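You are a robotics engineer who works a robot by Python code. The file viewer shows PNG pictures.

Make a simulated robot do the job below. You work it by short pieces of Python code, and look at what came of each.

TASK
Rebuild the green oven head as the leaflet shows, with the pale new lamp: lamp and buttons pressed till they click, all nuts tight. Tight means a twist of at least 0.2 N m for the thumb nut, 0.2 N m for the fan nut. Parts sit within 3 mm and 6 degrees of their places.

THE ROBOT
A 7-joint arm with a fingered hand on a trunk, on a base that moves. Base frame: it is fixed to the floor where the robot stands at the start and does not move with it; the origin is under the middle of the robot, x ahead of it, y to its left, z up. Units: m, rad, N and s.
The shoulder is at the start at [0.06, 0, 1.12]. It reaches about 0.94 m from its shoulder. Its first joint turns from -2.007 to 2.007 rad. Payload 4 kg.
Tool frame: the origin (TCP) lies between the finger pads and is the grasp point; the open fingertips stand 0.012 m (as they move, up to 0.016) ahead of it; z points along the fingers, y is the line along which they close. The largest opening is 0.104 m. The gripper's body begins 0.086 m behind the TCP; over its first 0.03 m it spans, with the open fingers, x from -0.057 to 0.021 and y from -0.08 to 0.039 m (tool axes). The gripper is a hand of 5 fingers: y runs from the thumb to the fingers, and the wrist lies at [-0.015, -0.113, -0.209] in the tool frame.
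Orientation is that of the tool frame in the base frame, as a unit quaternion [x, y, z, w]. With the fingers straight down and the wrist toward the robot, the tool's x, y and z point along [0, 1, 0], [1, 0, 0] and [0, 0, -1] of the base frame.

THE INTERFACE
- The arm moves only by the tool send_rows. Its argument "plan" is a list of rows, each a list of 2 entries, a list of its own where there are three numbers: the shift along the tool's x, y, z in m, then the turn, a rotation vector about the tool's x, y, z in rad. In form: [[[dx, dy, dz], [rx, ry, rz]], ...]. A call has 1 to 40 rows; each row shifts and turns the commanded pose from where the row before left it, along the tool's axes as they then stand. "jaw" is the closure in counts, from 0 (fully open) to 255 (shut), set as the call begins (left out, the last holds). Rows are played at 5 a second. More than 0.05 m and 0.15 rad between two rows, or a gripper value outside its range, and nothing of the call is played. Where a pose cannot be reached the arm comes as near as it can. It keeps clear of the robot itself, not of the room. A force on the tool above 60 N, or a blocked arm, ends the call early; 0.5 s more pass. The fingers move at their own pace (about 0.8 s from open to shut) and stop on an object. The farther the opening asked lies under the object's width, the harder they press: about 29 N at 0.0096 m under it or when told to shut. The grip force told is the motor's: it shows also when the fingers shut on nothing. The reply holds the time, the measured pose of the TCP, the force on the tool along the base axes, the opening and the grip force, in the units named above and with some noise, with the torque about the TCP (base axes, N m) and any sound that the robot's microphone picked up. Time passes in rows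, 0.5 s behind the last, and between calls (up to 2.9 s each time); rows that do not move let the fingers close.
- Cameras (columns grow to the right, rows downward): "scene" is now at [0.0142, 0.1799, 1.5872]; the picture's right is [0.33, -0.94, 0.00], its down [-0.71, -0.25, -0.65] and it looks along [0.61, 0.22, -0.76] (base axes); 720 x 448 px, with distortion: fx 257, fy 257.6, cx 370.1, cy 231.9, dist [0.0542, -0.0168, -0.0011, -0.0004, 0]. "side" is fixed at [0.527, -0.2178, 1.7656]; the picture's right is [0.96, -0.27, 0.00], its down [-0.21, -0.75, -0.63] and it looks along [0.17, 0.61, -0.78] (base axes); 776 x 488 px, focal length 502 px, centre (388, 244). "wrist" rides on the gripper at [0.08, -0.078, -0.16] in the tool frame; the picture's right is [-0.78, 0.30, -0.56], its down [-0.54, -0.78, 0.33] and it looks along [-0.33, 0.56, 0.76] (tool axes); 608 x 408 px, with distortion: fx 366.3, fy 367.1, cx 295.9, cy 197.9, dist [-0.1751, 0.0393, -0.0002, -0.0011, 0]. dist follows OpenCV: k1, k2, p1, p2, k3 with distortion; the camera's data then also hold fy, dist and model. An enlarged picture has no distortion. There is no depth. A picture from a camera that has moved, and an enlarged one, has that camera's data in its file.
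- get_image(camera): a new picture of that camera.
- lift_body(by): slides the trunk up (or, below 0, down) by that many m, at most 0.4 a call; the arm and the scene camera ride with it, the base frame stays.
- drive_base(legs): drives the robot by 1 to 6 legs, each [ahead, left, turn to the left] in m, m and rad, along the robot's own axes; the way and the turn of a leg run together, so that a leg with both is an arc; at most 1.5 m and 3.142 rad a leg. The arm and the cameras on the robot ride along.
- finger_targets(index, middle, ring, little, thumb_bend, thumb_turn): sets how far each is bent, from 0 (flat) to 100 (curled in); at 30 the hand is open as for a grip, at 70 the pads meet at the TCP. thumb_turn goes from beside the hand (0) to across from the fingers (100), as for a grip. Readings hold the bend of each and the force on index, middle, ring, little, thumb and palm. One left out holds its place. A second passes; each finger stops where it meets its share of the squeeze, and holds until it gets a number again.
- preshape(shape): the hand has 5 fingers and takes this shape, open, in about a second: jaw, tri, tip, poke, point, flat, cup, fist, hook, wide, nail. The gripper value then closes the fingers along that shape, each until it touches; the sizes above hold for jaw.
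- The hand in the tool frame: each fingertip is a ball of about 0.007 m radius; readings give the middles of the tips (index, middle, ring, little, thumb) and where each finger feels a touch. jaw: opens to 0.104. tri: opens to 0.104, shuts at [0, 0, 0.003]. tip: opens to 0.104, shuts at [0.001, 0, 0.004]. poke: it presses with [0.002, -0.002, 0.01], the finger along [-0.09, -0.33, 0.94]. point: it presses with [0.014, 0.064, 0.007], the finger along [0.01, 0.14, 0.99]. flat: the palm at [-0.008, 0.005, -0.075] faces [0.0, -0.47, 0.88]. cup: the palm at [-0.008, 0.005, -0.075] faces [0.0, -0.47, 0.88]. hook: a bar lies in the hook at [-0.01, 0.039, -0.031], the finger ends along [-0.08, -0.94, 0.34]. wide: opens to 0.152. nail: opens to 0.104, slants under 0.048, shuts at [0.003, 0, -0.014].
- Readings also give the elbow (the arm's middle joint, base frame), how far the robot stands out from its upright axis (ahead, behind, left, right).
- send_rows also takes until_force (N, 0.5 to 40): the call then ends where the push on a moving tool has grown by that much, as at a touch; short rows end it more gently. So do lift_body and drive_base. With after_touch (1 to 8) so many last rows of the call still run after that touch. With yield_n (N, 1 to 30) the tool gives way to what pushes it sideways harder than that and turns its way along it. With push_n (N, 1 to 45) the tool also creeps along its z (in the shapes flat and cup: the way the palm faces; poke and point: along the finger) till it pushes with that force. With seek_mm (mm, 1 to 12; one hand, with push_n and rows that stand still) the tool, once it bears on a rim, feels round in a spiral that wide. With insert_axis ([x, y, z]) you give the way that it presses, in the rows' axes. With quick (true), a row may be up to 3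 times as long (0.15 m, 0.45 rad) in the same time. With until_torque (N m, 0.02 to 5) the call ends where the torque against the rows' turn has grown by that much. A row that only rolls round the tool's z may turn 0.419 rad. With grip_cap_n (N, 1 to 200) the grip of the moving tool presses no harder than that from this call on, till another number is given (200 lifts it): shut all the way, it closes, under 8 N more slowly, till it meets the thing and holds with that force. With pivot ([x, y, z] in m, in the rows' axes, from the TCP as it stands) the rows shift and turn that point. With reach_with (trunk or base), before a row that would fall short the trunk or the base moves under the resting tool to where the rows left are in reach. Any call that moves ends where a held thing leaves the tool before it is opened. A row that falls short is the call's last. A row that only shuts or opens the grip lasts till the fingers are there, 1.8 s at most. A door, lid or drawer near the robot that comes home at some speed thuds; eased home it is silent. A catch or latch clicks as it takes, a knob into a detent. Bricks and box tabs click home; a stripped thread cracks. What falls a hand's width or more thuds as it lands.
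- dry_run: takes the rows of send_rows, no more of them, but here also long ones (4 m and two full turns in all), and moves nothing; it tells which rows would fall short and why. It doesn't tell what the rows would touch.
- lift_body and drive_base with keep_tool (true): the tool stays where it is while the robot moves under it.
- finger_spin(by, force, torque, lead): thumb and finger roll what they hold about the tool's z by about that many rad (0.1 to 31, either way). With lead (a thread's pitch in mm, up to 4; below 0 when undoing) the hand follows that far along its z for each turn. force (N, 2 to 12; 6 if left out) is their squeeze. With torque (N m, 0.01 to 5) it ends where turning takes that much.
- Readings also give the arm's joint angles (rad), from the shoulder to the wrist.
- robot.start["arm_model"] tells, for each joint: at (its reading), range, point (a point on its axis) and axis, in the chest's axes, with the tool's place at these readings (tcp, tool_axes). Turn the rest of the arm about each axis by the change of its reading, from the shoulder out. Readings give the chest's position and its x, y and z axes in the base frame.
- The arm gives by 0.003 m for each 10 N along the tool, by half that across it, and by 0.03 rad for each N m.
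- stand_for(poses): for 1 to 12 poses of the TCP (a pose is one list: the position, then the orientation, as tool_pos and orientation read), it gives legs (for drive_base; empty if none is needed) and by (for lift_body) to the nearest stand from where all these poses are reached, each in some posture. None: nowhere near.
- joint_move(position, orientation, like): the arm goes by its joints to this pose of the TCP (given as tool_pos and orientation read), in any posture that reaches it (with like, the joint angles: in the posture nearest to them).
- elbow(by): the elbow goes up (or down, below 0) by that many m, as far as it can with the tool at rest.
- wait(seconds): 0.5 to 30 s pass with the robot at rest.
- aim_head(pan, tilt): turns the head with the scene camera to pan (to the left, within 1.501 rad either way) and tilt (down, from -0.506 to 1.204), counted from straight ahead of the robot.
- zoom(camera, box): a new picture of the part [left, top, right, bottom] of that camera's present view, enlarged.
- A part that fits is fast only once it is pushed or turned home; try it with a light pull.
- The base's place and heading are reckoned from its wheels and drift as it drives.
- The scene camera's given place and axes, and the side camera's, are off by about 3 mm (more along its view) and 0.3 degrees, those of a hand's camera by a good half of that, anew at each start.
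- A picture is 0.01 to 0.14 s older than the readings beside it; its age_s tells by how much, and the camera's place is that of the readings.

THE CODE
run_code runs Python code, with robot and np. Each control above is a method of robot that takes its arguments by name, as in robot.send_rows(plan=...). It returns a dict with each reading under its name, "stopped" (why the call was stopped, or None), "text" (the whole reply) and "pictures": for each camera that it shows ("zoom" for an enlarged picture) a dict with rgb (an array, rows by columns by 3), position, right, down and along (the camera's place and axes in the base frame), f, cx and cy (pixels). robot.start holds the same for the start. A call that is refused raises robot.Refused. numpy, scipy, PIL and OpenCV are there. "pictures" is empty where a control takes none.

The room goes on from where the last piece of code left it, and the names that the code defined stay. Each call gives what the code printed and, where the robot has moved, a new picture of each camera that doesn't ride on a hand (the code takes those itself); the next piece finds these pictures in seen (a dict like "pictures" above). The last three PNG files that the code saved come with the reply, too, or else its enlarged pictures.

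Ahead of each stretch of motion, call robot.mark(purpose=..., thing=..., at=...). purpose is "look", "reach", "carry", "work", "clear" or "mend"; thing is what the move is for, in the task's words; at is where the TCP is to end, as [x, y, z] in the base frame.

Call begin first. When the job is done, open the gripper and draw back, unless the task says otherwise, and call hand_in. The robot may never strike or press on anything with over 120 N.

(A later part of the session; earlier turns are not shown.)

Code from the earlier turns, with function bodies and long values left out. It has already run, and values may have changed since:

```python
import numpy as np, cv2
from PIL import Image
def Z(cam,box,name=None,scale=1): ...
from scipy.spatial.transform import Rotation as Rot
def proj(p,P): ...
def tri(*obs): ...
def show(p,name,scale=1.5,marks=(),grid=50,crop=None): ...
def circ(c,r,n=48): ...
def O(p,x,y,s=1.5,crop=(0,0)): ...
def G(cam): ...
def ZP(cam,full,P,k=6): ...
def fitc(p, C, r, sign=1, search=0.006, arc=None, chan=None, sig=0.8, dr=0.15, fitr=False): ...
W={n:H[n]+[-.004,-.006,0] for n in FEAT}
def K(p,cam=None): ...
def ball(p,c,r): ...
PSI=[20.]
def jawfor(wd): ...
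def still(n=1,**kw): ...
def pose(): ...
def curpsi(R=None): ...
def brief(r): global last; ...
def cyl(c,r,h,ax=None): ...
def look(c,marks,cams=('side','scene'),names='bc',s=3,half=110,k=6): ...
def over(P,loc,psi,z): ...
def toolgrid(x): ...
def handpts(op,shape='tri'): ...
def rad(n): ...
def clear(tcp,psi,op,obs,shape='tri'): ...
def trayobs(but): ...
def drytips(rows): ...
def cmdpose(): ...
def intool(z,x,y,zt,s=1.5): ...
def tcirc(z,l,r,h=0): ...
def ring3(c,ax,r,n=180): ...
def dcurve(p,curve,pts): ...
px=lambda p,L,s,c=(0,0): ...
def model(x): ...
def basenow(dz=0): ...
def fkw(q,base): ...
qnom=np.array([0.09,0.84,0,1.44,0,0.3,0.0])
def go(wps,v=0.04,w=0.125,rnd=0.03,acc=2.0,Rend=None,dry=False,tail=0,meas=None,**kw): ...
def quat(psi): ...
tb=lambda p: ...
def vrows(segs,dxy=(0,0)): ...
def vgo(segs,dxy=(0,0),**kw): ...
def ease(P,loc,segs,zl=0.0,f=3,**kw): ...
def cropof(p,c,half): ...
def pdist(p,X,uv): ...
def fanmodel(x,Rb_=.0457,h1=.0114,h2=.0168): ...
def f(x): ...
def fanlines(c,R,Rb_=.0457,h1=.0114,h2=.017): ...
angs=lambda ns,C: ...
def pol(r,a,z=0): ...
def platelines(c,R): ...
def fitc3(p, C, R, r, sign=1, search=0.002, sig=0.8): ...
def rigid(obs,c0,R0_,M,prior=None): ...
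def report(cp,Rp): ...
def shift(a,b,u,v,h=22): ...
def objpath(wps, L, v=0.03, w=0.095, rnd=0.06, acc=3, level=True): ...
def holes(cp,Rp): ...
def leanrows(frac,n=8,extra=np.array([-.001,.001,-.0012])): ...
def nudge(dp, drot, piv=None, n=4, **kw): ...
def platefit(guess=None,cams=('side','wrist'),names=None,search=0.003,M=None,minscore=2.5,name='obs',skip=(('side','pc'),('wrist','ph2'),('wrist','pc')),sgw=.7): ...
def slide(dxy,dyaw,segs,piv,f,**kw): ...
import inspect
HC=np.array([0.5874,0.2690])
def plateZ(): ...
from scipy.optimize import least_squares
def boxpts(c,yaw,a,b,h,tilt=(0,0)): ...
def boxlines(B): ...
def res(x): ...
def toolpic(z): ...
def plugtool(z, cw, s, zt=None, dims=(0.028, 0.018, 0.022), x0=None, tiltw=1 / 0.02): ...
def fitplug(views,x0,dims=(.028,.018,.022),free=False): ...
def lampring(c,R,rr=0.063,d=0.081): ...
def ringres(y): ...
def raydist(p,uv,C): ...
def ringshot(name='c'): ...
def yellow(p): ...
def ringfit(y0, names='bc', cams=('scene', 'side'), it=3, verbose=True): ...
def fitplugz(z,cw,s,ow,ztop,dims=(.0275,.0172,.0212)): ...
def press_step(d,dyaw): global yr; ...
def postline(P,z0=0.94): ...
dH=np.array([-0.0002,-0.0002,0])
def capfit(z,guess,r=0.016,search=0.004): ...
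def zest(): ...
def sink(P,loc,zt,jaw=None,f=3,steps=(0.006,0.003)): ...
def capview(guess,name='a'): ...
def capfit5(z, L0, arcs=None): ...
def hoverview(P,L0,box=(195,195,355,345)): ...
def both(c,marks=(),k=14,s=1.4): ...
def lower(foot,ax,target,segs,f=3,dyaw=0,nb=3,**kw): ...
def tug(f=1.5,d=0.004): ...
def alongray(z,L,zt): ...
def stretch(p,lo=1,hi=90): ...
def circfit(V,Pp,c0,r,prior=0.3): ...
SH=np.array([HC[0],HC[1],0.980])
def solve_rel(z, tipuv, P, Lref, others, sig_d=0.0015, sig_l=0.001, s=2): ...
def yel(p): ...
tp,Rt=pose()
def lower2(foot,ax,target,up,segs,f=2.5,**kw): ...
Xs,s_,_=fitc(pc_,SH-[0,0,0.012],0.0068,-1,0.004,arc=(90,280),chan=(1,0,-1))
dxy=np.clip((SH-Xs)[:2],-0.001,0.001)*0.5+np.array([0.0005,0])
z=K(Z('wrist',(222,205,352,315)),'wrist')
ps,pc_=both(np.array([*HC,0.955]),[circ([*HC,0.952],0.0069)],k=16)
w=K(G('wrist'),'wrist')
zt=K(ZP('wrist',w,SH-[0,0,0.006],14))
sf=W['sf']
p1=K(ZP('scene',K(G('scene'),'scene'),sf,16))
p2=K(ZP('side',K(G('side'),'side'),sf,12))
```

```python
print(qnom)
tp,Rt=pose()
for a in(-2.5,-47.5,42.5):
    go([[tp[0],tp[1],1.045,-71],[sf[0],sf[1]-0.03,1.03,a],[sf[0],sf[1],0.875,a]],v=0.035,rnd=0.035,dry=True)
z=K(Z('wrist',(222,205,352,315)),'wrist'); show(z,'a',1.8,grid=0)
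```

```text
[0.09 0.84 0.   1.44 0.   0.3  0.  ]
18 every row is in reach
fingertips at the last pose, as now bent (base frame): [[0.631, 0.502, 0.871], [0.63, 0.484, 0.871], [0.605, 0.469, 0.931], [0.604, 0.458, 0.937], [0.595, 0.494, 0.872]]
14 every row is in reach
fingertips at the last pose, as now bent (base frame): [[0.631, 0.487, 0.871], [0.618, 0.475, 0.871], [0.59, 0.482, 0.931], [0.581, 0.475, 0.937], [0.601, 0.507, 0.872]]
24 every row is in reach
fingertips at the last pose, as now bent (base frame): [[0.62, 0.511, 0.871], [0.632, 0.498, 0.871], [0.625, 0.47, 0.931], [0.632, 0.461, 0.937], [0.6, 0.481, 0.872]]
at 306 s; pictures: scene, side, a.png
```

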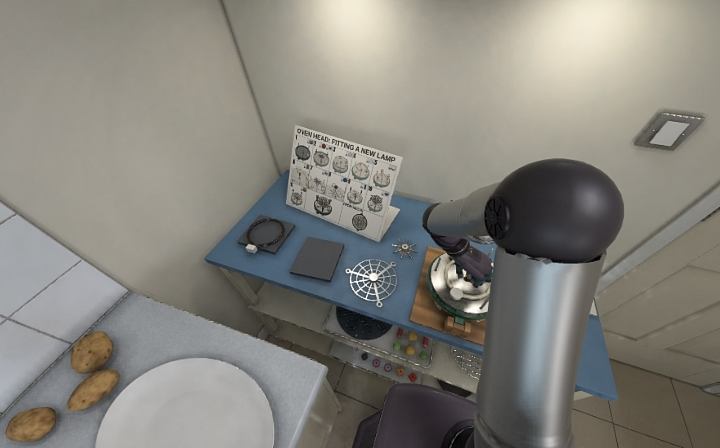

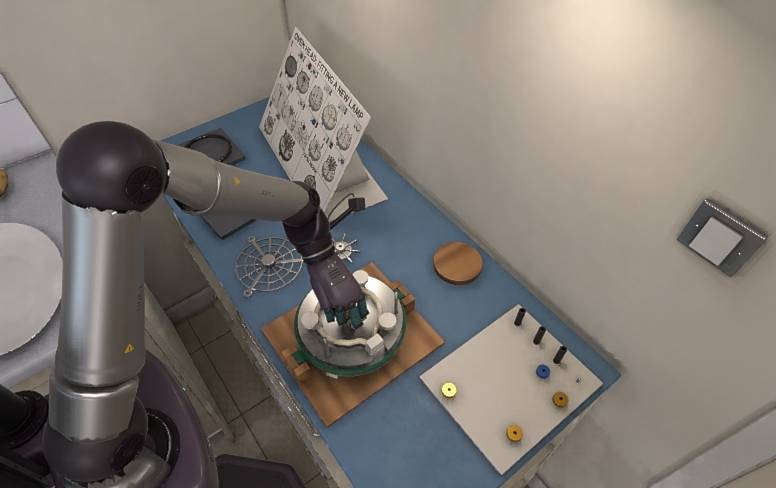

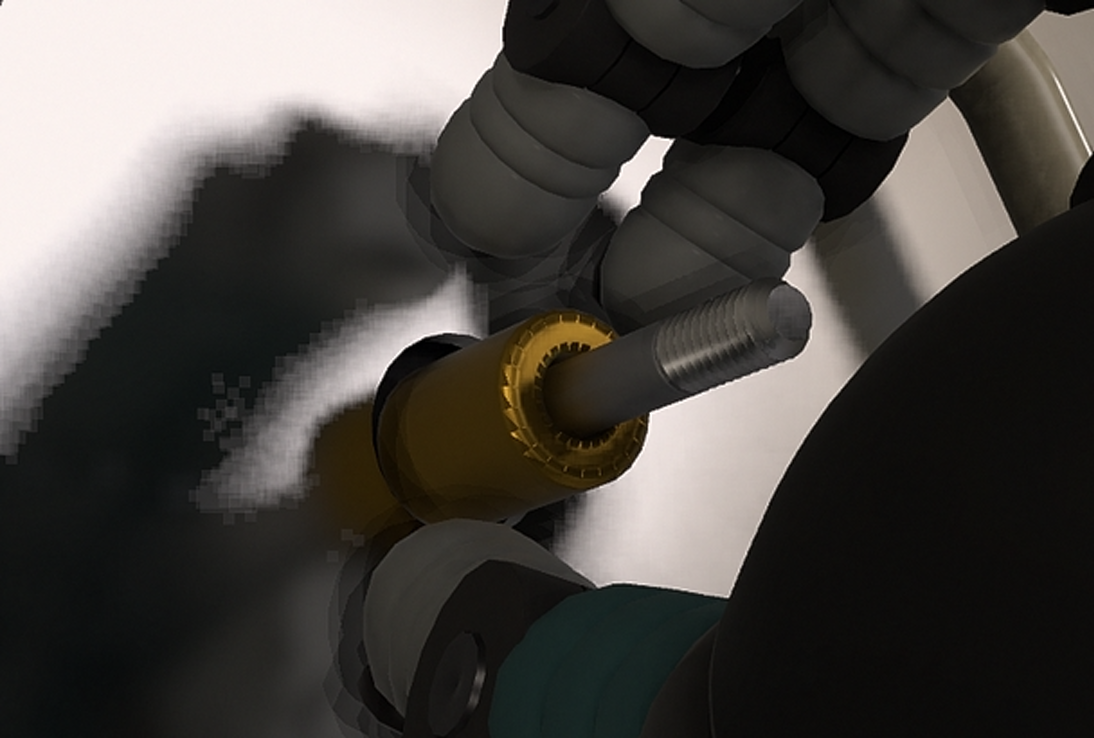

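```python
sf=np.array([0.6135,0.4929,0.8771]); a=-47.5; LT=np.array([0.001,0.0])
robot.mark(purpose='reach',thing='silver fan',at=[float(sf[0]),float(sf[1]),0.876])
r=go([[tp[0],tp[1],1.045,-71],over(sf-[0,0.02,0],LT,a,1.03),over(sf,LT,a,0.96),over(sf,LT,a,0.905)],v=0.035,rnd=0.035)
r=brief(robot.preshape(shape='tip')); print(r['fingertips'])
z=K(Z('wrist',(170,200,370,380)),'wrist'); Xc,s_,rr=fitc(z,sf,0.0036,1,0.004,fitr=True); print(Xc,s_,rr,pose()[0])
show(z,'a',1.8,grid=0,marks=[circ(Xc,rr),circ(Xc,0.0105)])
ps,pc_=both(np.array([*HC,0.955]),[circ([*HC,0.954],0.0069)],k=16)
```

```text
t=309.2 p=[0.6128 0.4934 0.9046] psi=-47.4 tilt=[ 0.003 -0.001] F=[-0.7, 0.2, -0.9] T=[-0.01, 0.0, 0.0] w=0.0213 gf=0.1 ff=[0.0, 0.0, 0.0, 0.1, 0.1, 0.0]
   q [-0.632, 0.951, 0.037, 1.258, -0.693, 1.225, 2.185]
t=310.1 p=[0.6133 0.4933 0.9047] psi=-47.4 tilt=[ 0.003 -0.001] F=[0.5, -0.2, 0.2] T=[0.03, -0.04, -0.02] w=0.099 gf=0.1 ff=[0.0, 0.0, 0.0, 0.0, 0.1, 0.0]
[[0.001, 0.0583, 0.0028], [-0.0087, -0.0036, -0.0436], [-0.0251, -0.0068, -0.0551], [-0.0359, -0.0084, -0.062], [0.0009, -0.0585, 0.0024]]
[0.6141 0.4925 0.8771] 7.83277985846567 0.0040281174839476835 [0.613  0.4928 0.9054]
at 310 s; pictures: scene, side, a.png, b.png, c.png
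```

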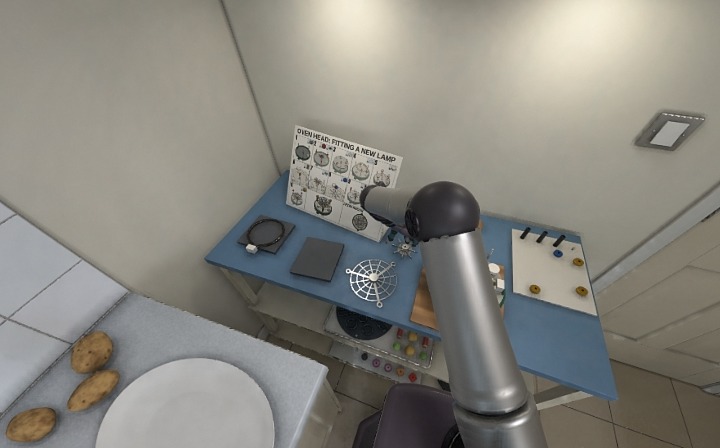

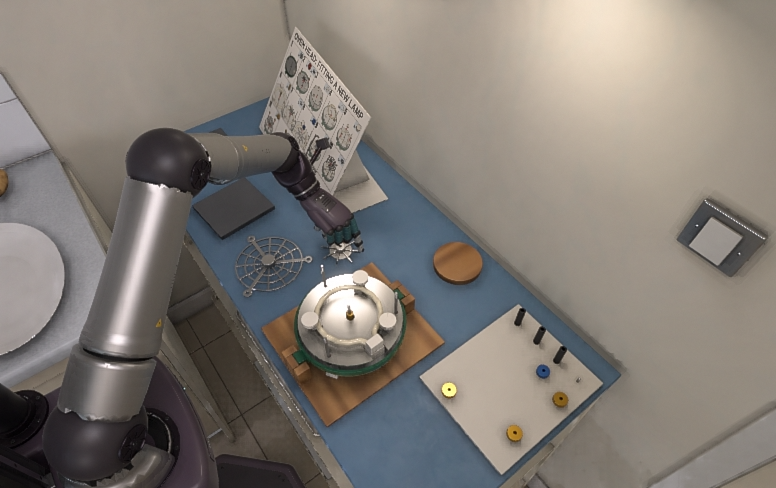

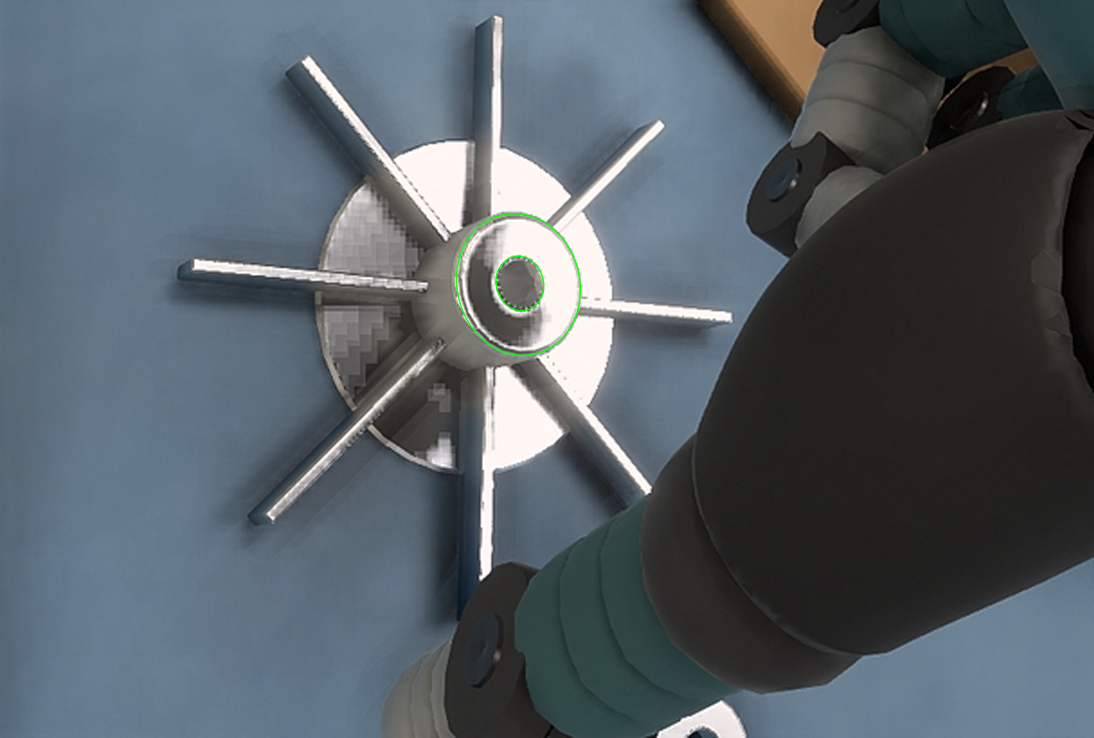

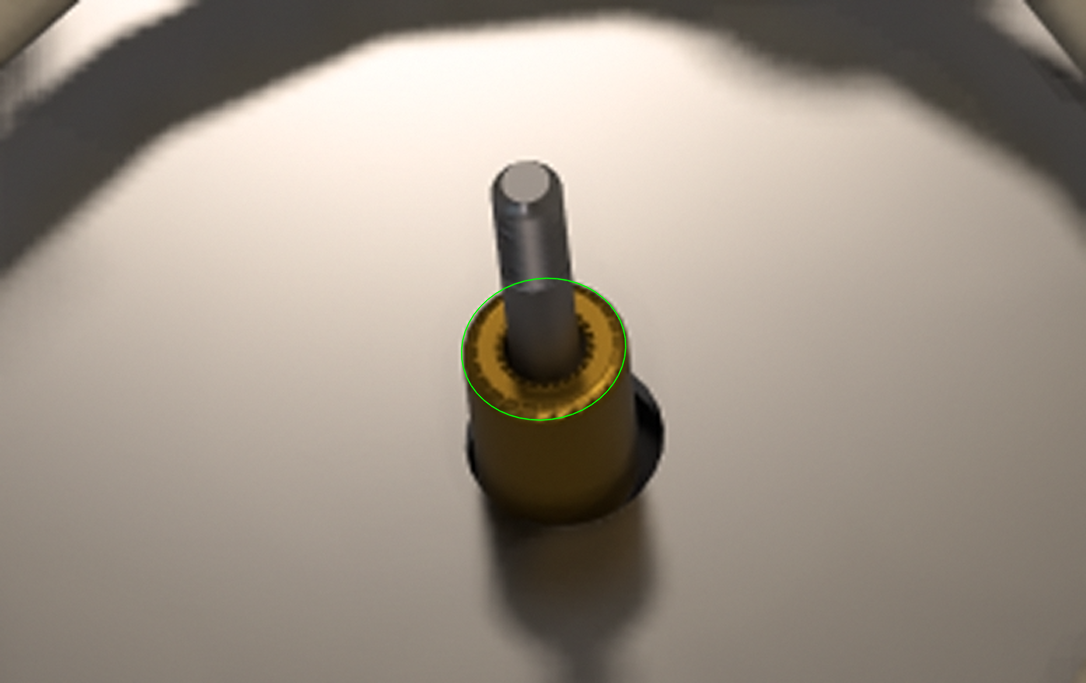

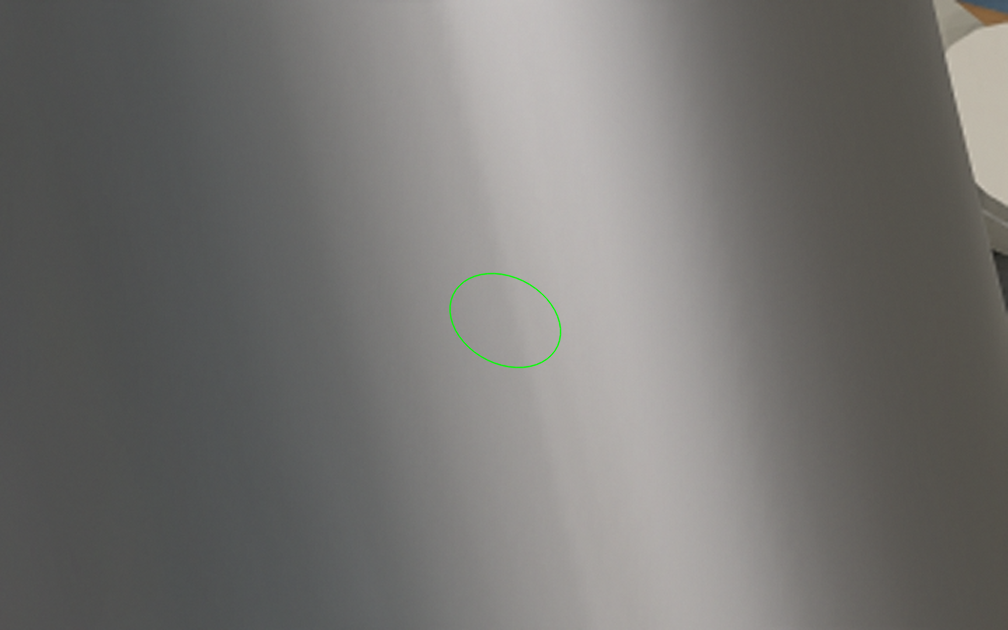

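```python
r=sink(Xc,LT,0.8768,jaw=jawfor(0.031),f=2.5)
z=K(Z('wrist',(205,190,365,340)),'wrist'); tp,Rt=pose()
Xc2,s_,rr=fitc(z,Xc,0.004,1,0.003); print((Rt.T@(Xc2-tp)*1000).round(1),s_,r['fingertips'])
show(z,'a',1.8,grid=0,marks=[circ(Xc2,0.004),circ(Xc2,0.0105)]+[ball(z,tp+Rt@np.array(t),.0065) for t in last['fingertips']])
ps,pc_=both(Xc2,[circ(Xc2,0.0105)]+[ball(z,tp+Rt@np.array(t),.0065) for t in last['fingertips']][:0],k=16)
```

```text
err [ 0.41 -0.95] down 28.4
t=312.1 p=[0.613  0.4934 0.8768] psi=-47.4 tilt=[ 0.003 -0.001] F=[0.6, 0.2, 0.7] T=[-0.01, 0.0, -0.01] w=0.0295 gf=0.1 ff=[0.1, 0.1, 0.0, 0.0, 0.0, 0.0]
[ 0.3  0.2 -0. ] 3.0313311310018936 [[-0.0004, 0.0185, 0.0037], [-0.0093, -0.004, -0.049], [-0.0248, -0.0078, -0.0569], [-0.0365, -0.0076, -0.0629], [0.0001, -0.0189, 0.0018]]
at 312 s; pictures: scene, side, a.png, b.png, c.png
```

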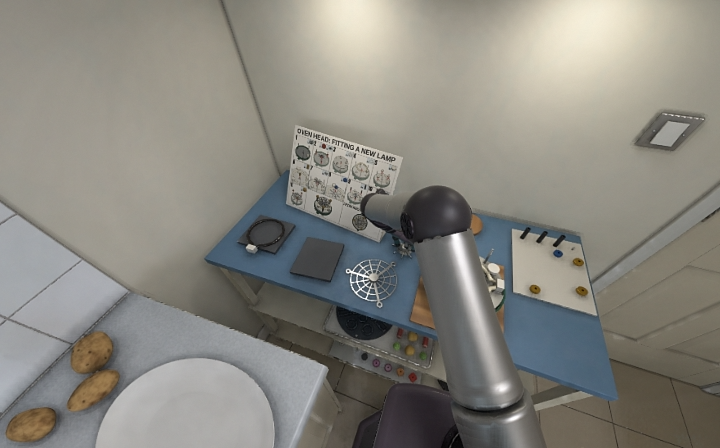

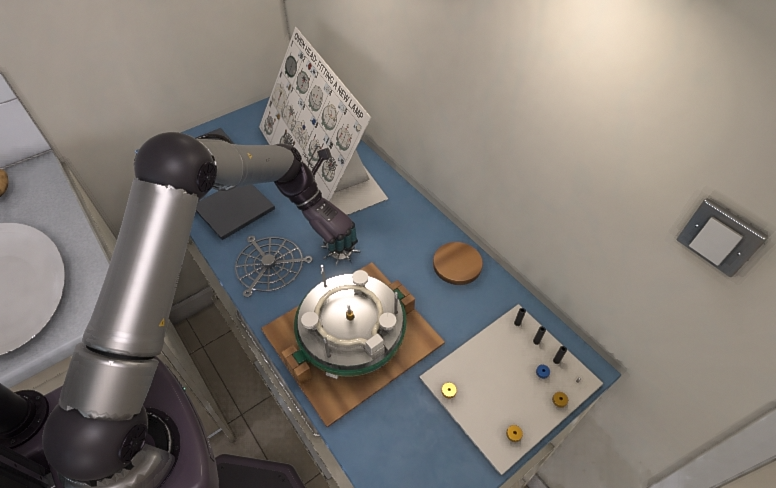

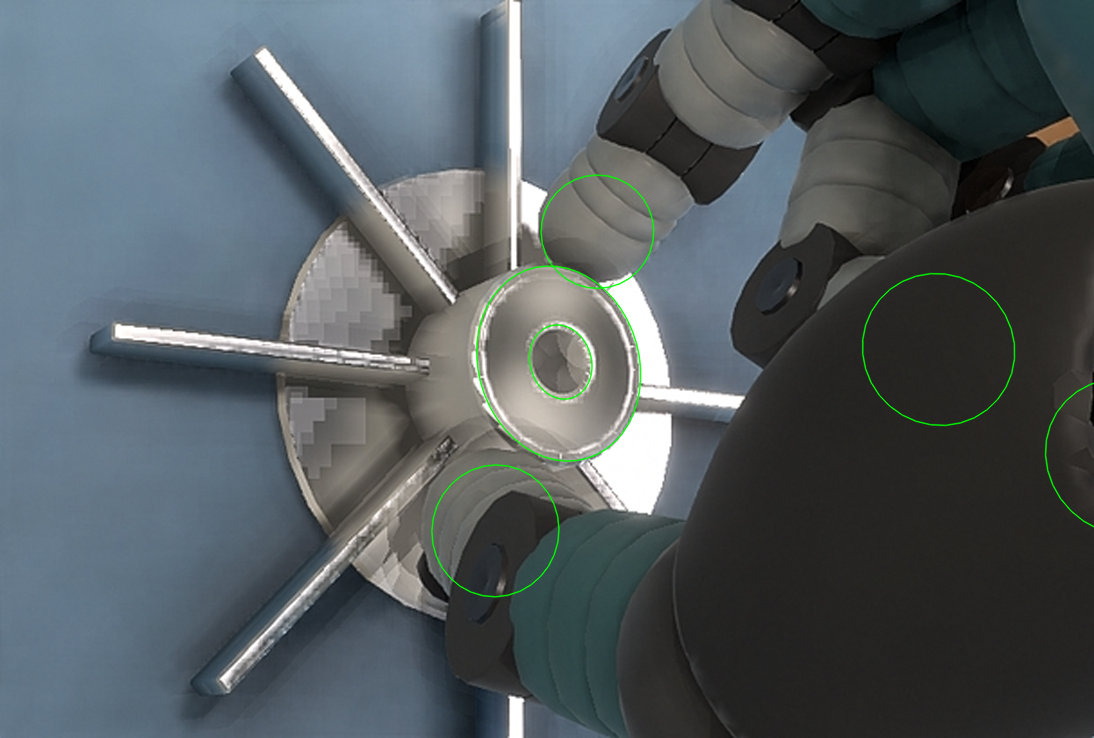

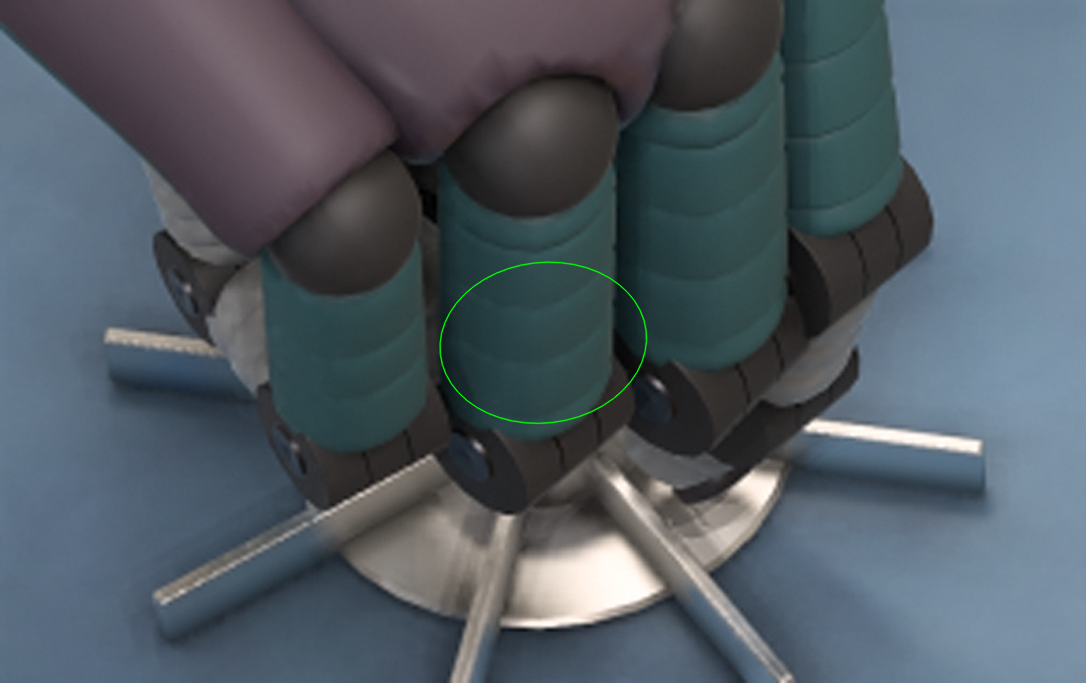

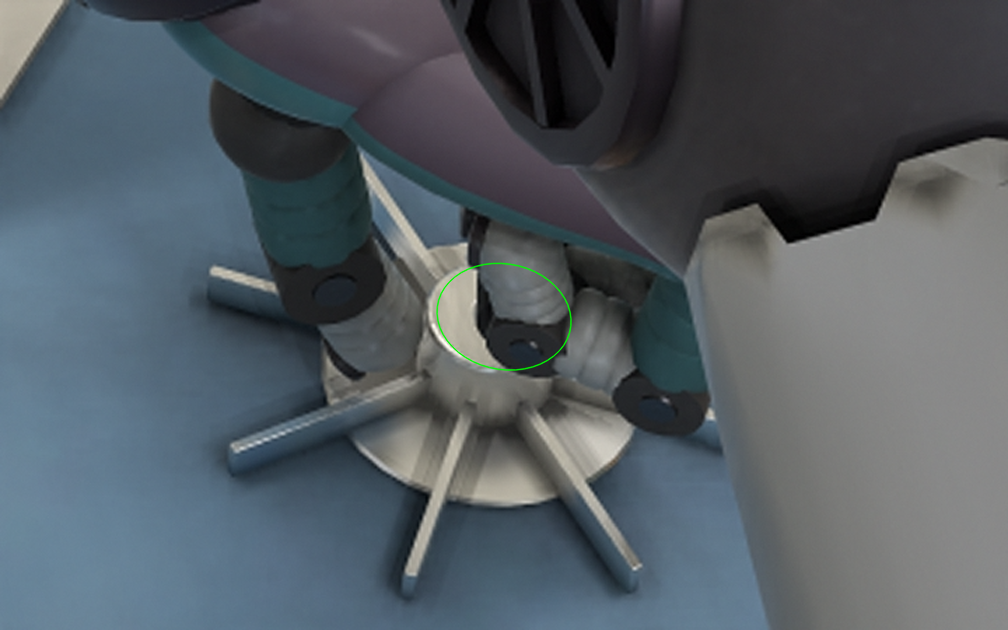

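```python
r=vgo([(0.001,0.001)],until_force=2.5)
r=still(3,jaw=255,grip_cap_n=10); print(r['fingertips'])
z1=K(Z('wrist',(205,190,365,340)),'wrist')
robot.mark(purpose='carry',thing='silver fan',at=[float(SH[0]),float(SH[1]),0.968])
r=vgo([(-0.008,0.004),(-0.022,0.008)])
z=K(Z('wrist',(205,190,365,340)),'wrist'); 
Image.fromarray(cv2.resize(np.hstack([z1['rgb'],z['rgb']]),None,fx=1.1,fy=1.1,interpolation=cv2.INTER_CUBIC)).save('b.png'); show(z,'a',2,grid=0)
```

```text
t=313.0 p=[0.6145 0.4917 0.8752] psi=-47.5 tilt=[0.002 0.001] F=[0.4, -0.2, 0.9] T=[0.01, -0.03, -0.02] w=0.0317 gf=0.1 ff=[0.0, 0.0, 0.0, 0.0, 0.0, 0.1]
t=314.6 p=[0.614  0.4921 0.8754] psi=-47.5 tilt=[0. 0.] F=[0.4, -0.2, 0.6] T=[-0.01, 0.01, -0.03] w=0.0175 gf=9.8 ff=[8.8, 0.0, 0.0, 0.0, 8.7, 0.1]
   ! ['mean force: [0.05, -0.01, 0.3]', 'touch: [[0.0006, 0.0109, 0.0044], -, -, -, [-0.0002, -0.0113, 0.0025]]']
[[0.0009, 0.0142, 0.0042], [-0.0087, -0.0038, -0.0531], [-0.0249, -0.0067, -0.0611], [-0.0363, -0.0078, -0.068], [0.0001, -0.0167, 0.0021]]
t=316.2 p=[0.6111 0.4912 0.9048] psi=-47.5 tilt=[0. 0.] F=[0.0, -1.1, 0.1] T=[0.01, -0.01, -0.02] w=0.0174 gf=10.0 ff=[8.7, 0.1, 0.0, 0.0, 8.6, 0.0]
   ! ['touch: [[-0.0001, 0.0097, 0.0034], -, -, -, [-0.0003, -0.0114, 0.003]]']
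at 316 s; pictures: scene, side, b.png, a.png
```

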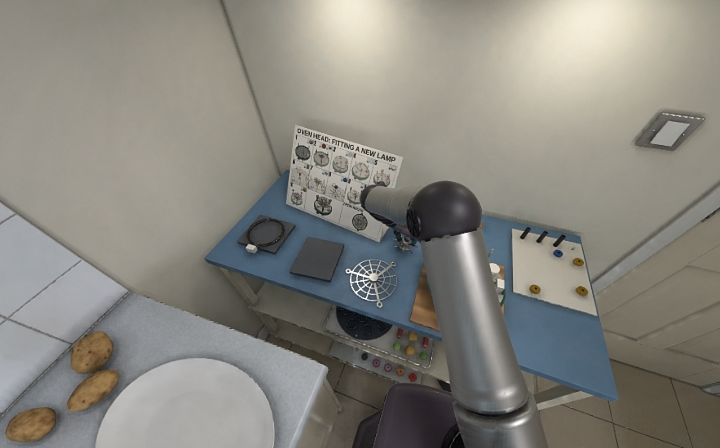

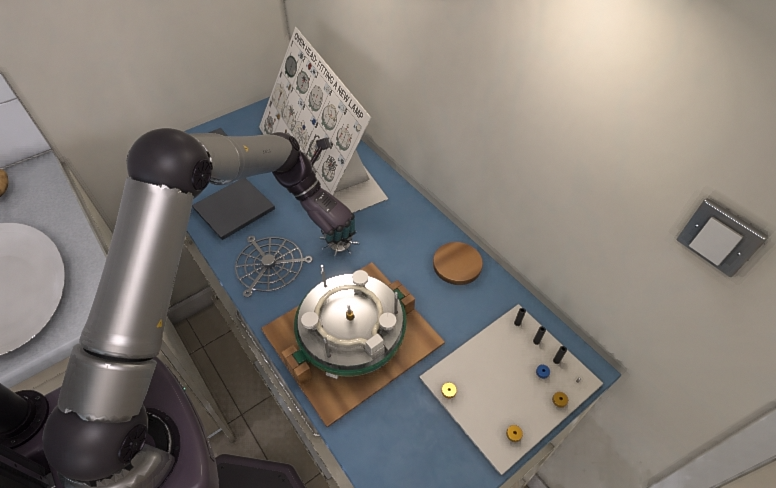

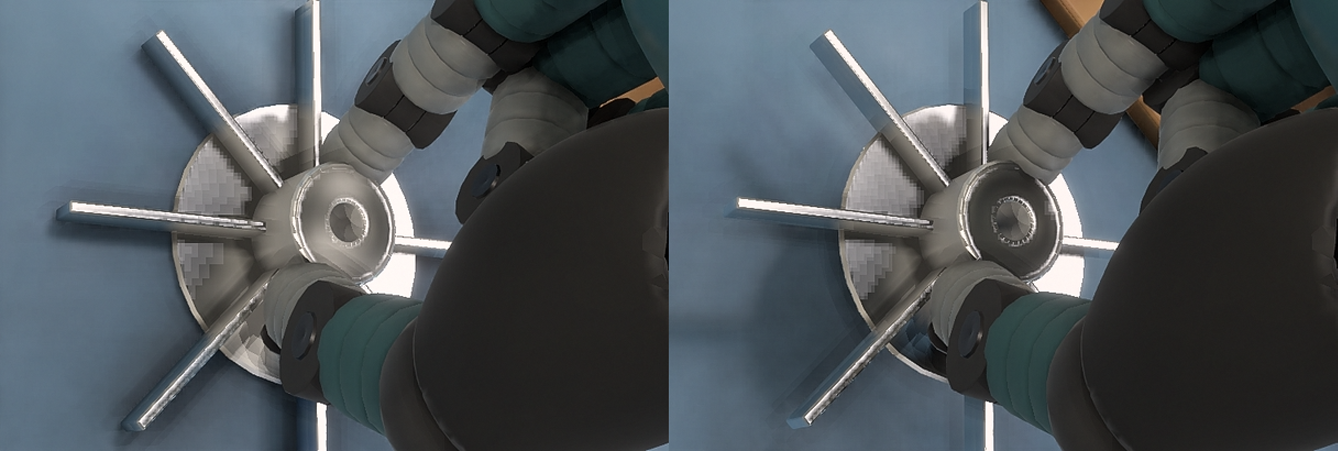

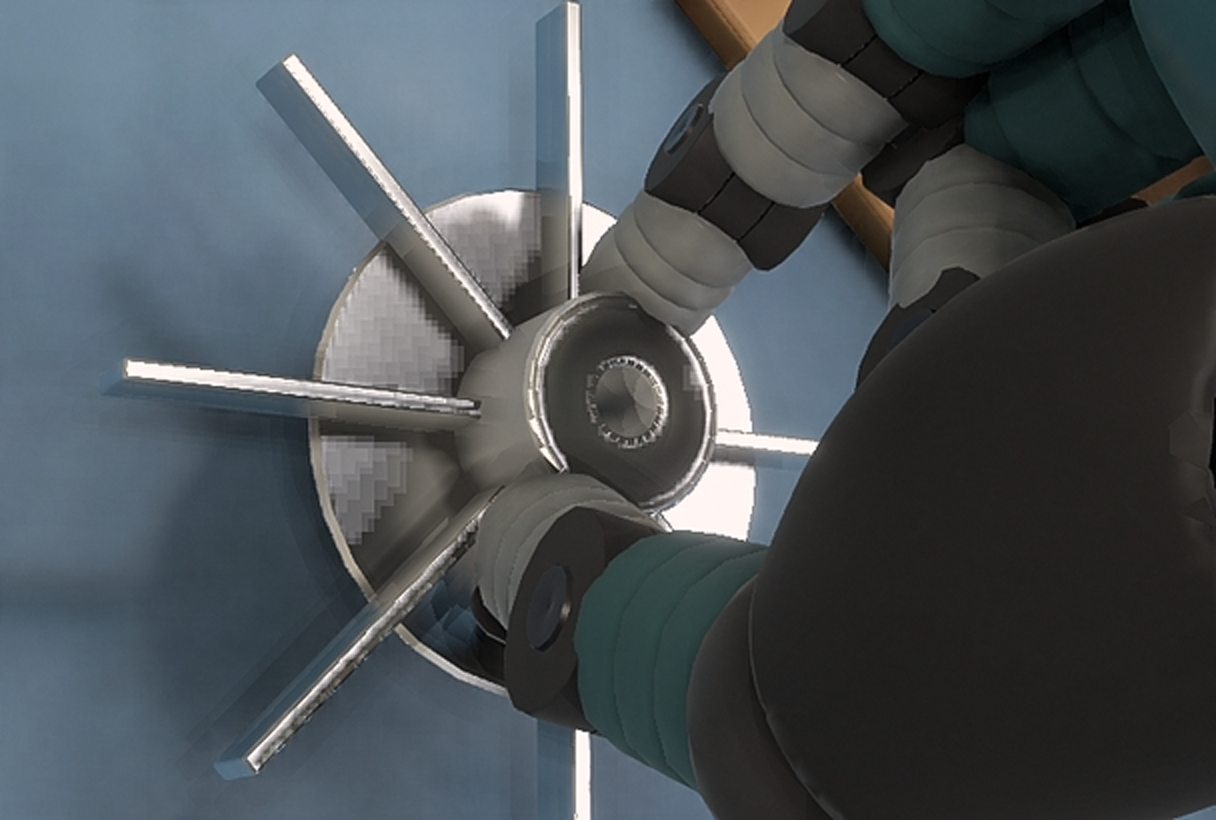

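```python
LF=np.array([0.0004,-0.0006]); tp,Rt=pose(); a=-46.5
r=go([[tp[0],tp[1]-0.01,1.05,-47.5],over(SH,LF,a,1.05),over(SH,LF,a,0.999)],v=0.03,rnd=0.03)
z=K(Z('wrist',(130,130,400,370)),'wrist'); tp,Rt=pose(); print(tp,cmdpose()[0])
def fanlines(c,R):
    out=[c+circ([0,0,0],0.0105)@R.T,c+circ([0,0,-0.0137],0.025)@R.T]
    for k in range(8):
        d=np.array([np.cos(k*np.pi/4),np.sin(k*np.pi/4),0]); out.append(c+np.array([d*0.0105-[0,0,.0095],d*0.046-[0,0,.0095]])@R.T)
    return out
cF=tp+Rt@[0.0004,-0.0006,-0.001]; RF=Rot.from_euler('z',21,degrees=True).as_matrix()
show(z,'a',2,grid=0,marks=fanlines(cF,RF)+[circ(W['postF']+dH,0.002)])
ps,pc_=both(cF-[0,0,0.015],fanlines(cF,RF),k=11,s=1.55)
```

```text
t=319.6 p=[0.5882 0.2684 0.9985] psi=-46.6 tilt=[-0.005  0.002] F=[0.1, 0.6, 0.4] T=[-0.02, -0.01, -0.05] w=0.0174 gf=10.4 ff=[8.6, 0.0, 0.1, 0.1, 8.7, 0.1]
   ! ['touch: [[0.0009, 0.0099, 0.0039], -, -, -, [0.0001, -0.0105, 0.0033]]']
   q [-0.433, 0.353, -0.047, 1.977, -0.798, 0.974, 2.077]
[0.5891 0.2676 0.9984] [0.5875 0.2686 0.999 ]
at 320 s; pictures: scene, side, a.png, b.png, c.png
```

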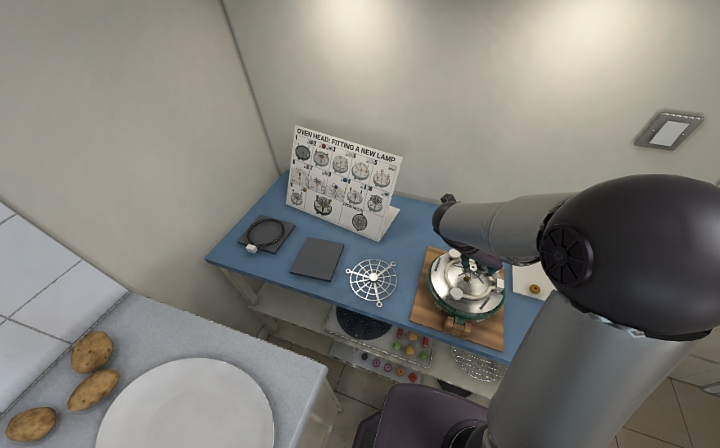

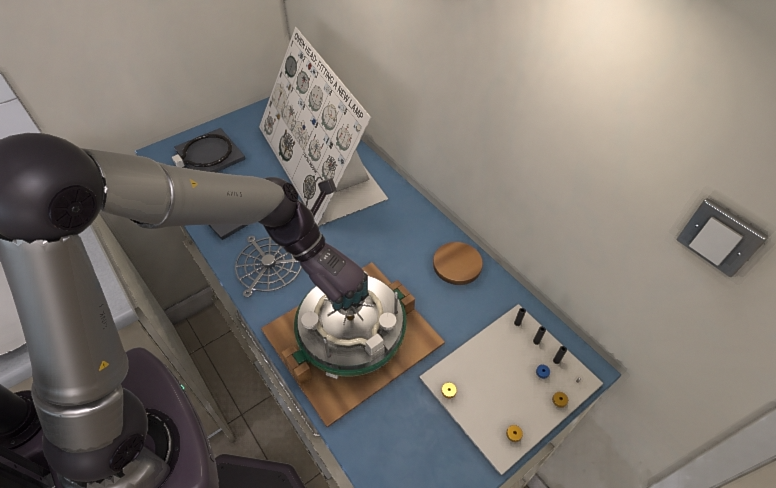

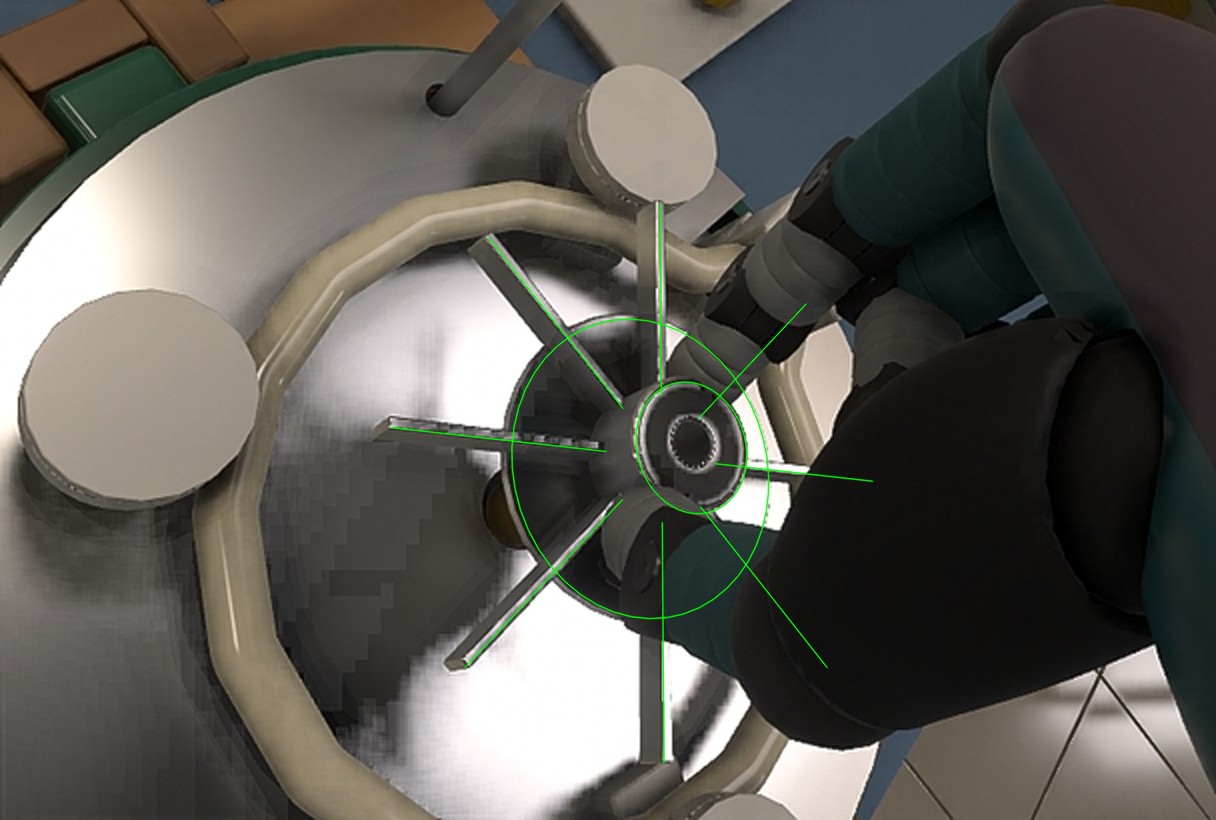

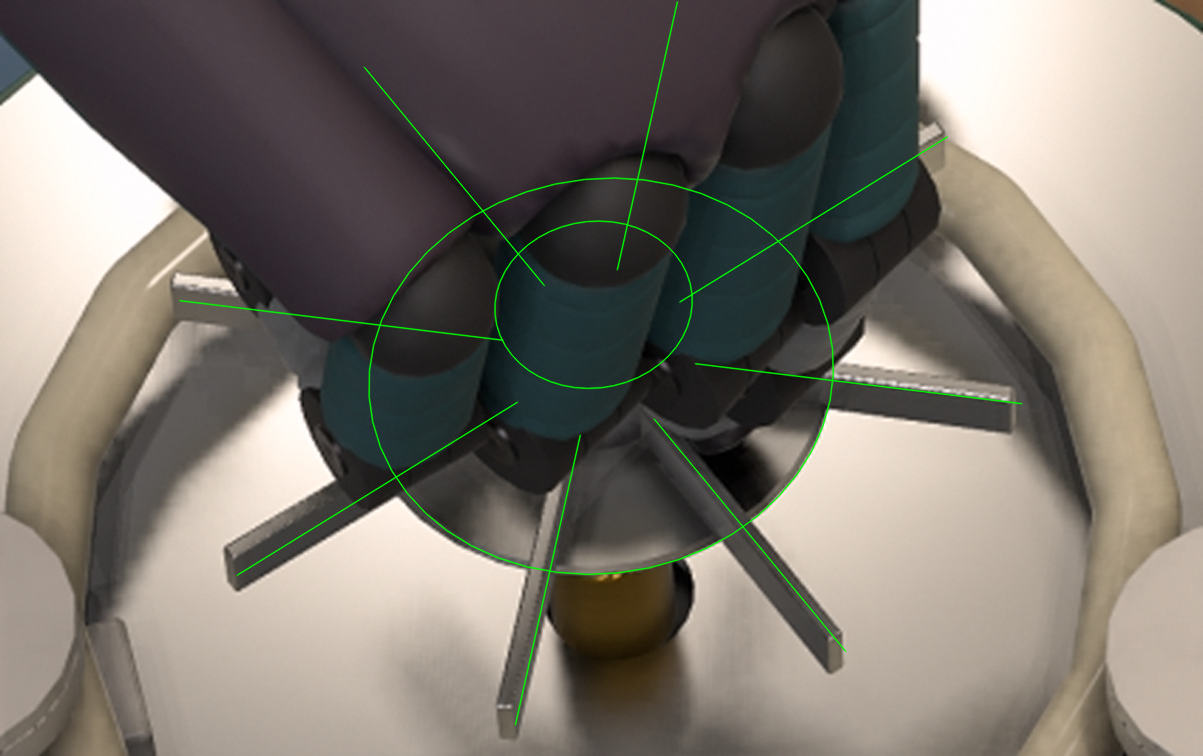

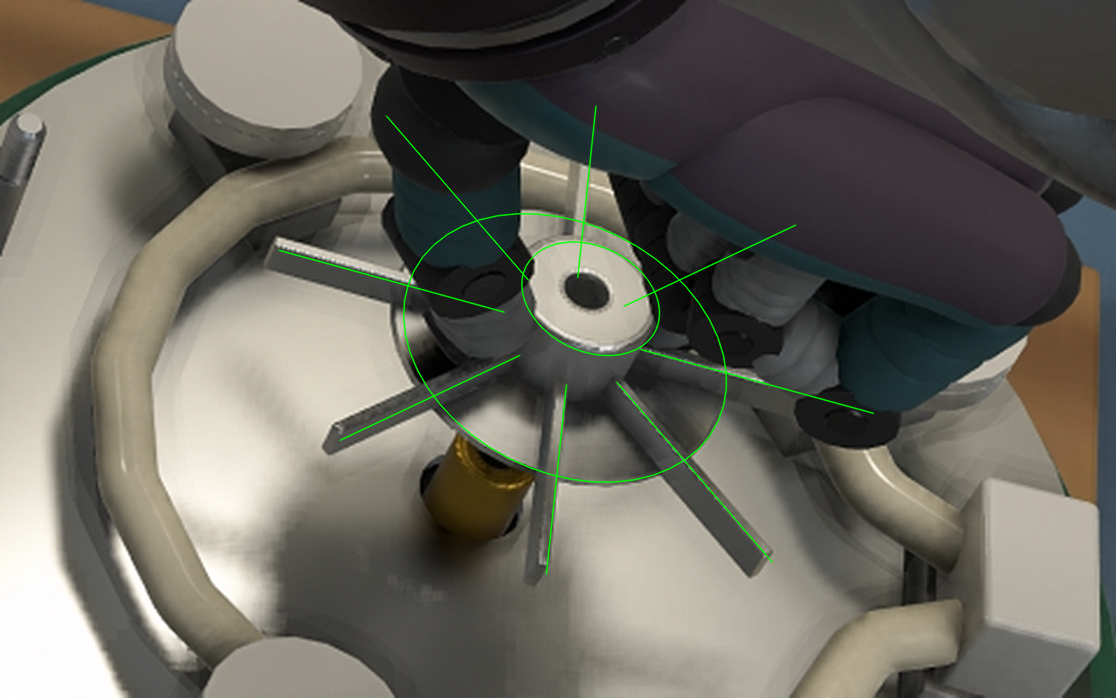

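```python
def fanpt(k): return np.zeros(3) if k=='h' else np.array([0.046*np.cos(k*np.pi/4),0.046*np.sin(k*np.pi/4),-0.0095])
def rigidfit(views,model,c0,yaw0):
    def RR(x): return Rot.from_rotvec([x[4],x[5],0]).as_matrix()@Rot.from_euler('z',x[3],degrees=True).as_matrix()
    def res(x):
        R=RR(x); e=[]
        for p,s,D,free in views:
            k=np.linalg.norm(x[:3]-p['position'])/p['f']/0.0002
            for n,uv in D.items(): e+=list((proj(p,x[:3]+R@model(n)-(x[6:9] if free else 0))-np.array(O(p,*uv,s)[1:]))*k)
        return np.r_[e,x[6:9]/0.0015]
    sol=least_squares(res,np.r_[c0,yaw0,0,0,0,0,0],x_scale=[.001]*3+[1,.01,.01]+[.001]*3,loss='soft_l1'); x=sol.x
    print('c',x[:3].round(4),'yaw',x[3].round(1),'tilt',np.degrees(x[4:6]).round(1),'hand err',(x[6:]*1000).round(1),'rms',sol.fun.std().round(1)); return x[:3],RR(x),x[3]
c,R_,yw=rigidfit([(ps,1.55,{0:(941,129),7:(1012,393),6:(836,634),5:(507,706),4:(229,553),3:(174,280)},False),(pc_,1.55,{2:(276,241),3:(336,427),4:(541,567),5:(769,552),'h':(586,291)},False),(z,2,{7:(659,203),0:(489,235),1:(390,421),2:(466,660),3:(667,759),'h':(693,441)},True)],fanpt,cF,21)
foot=c+R_@[0,0,-0.015]; print(((SH-foot)*1000).round(2))
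```

```text
c [0.5888 0.2694 1.001 ] yaw 20.7 tilt [-0.3  1.2] hand err [-0.9  1.4  1.3] rms 1.0
[-1.04 -0.33 -6.04]
at 320 s; pictures: none, as the robot has not moved
```

```python
ax=R_@[0,0,-1]
r=lower(foot+[-0.0002,0,0],ax*[.7,.7,1],SH,[(0.003,0.0015),(0.006,0.002),(0.008,0.004),(0.004,0.002),(0.010,0.004),(0.004,0.002)],f=2.5,dyaw=0.5,nb=2)
z=K(Z('wrist',(205,190,365,340)),'wrist'); show(z,'a',1.8,grid=0)
cS=np.array([*HC,0.969]); ps,pc_=both(cS-[0,0,0.01],fanlines(cS,Rot.from_euler('z',21.2,degrees=True).as_matrix()),k=11,s=1.55)
```

```text
t=323.0 p=[0.5881 0.2681 0.9669] psi=-46.0 tilt=[-0.006  0.009] F=[-1.6, 0.5, -0.1] T=[-0.01, 0.0, -0.03] w=0.0175 gf=9.9 ff=[8.5, 0.1, 0.0, 0.0, 9.4, 0.1]
   ! ['touch: [[0.0003, 0.0097, 0.004], -, -, -, [0.0004, -0.0112, 0.0026]]', "stopped in row 14: the force on the tool changed by as much as was asked; the commanded pose now lies on the row's line, as far along as the tool got"]
   sunk 31.6 29.8
at 323 s; pictures: scene, side, a.png, b.png, c.png
```

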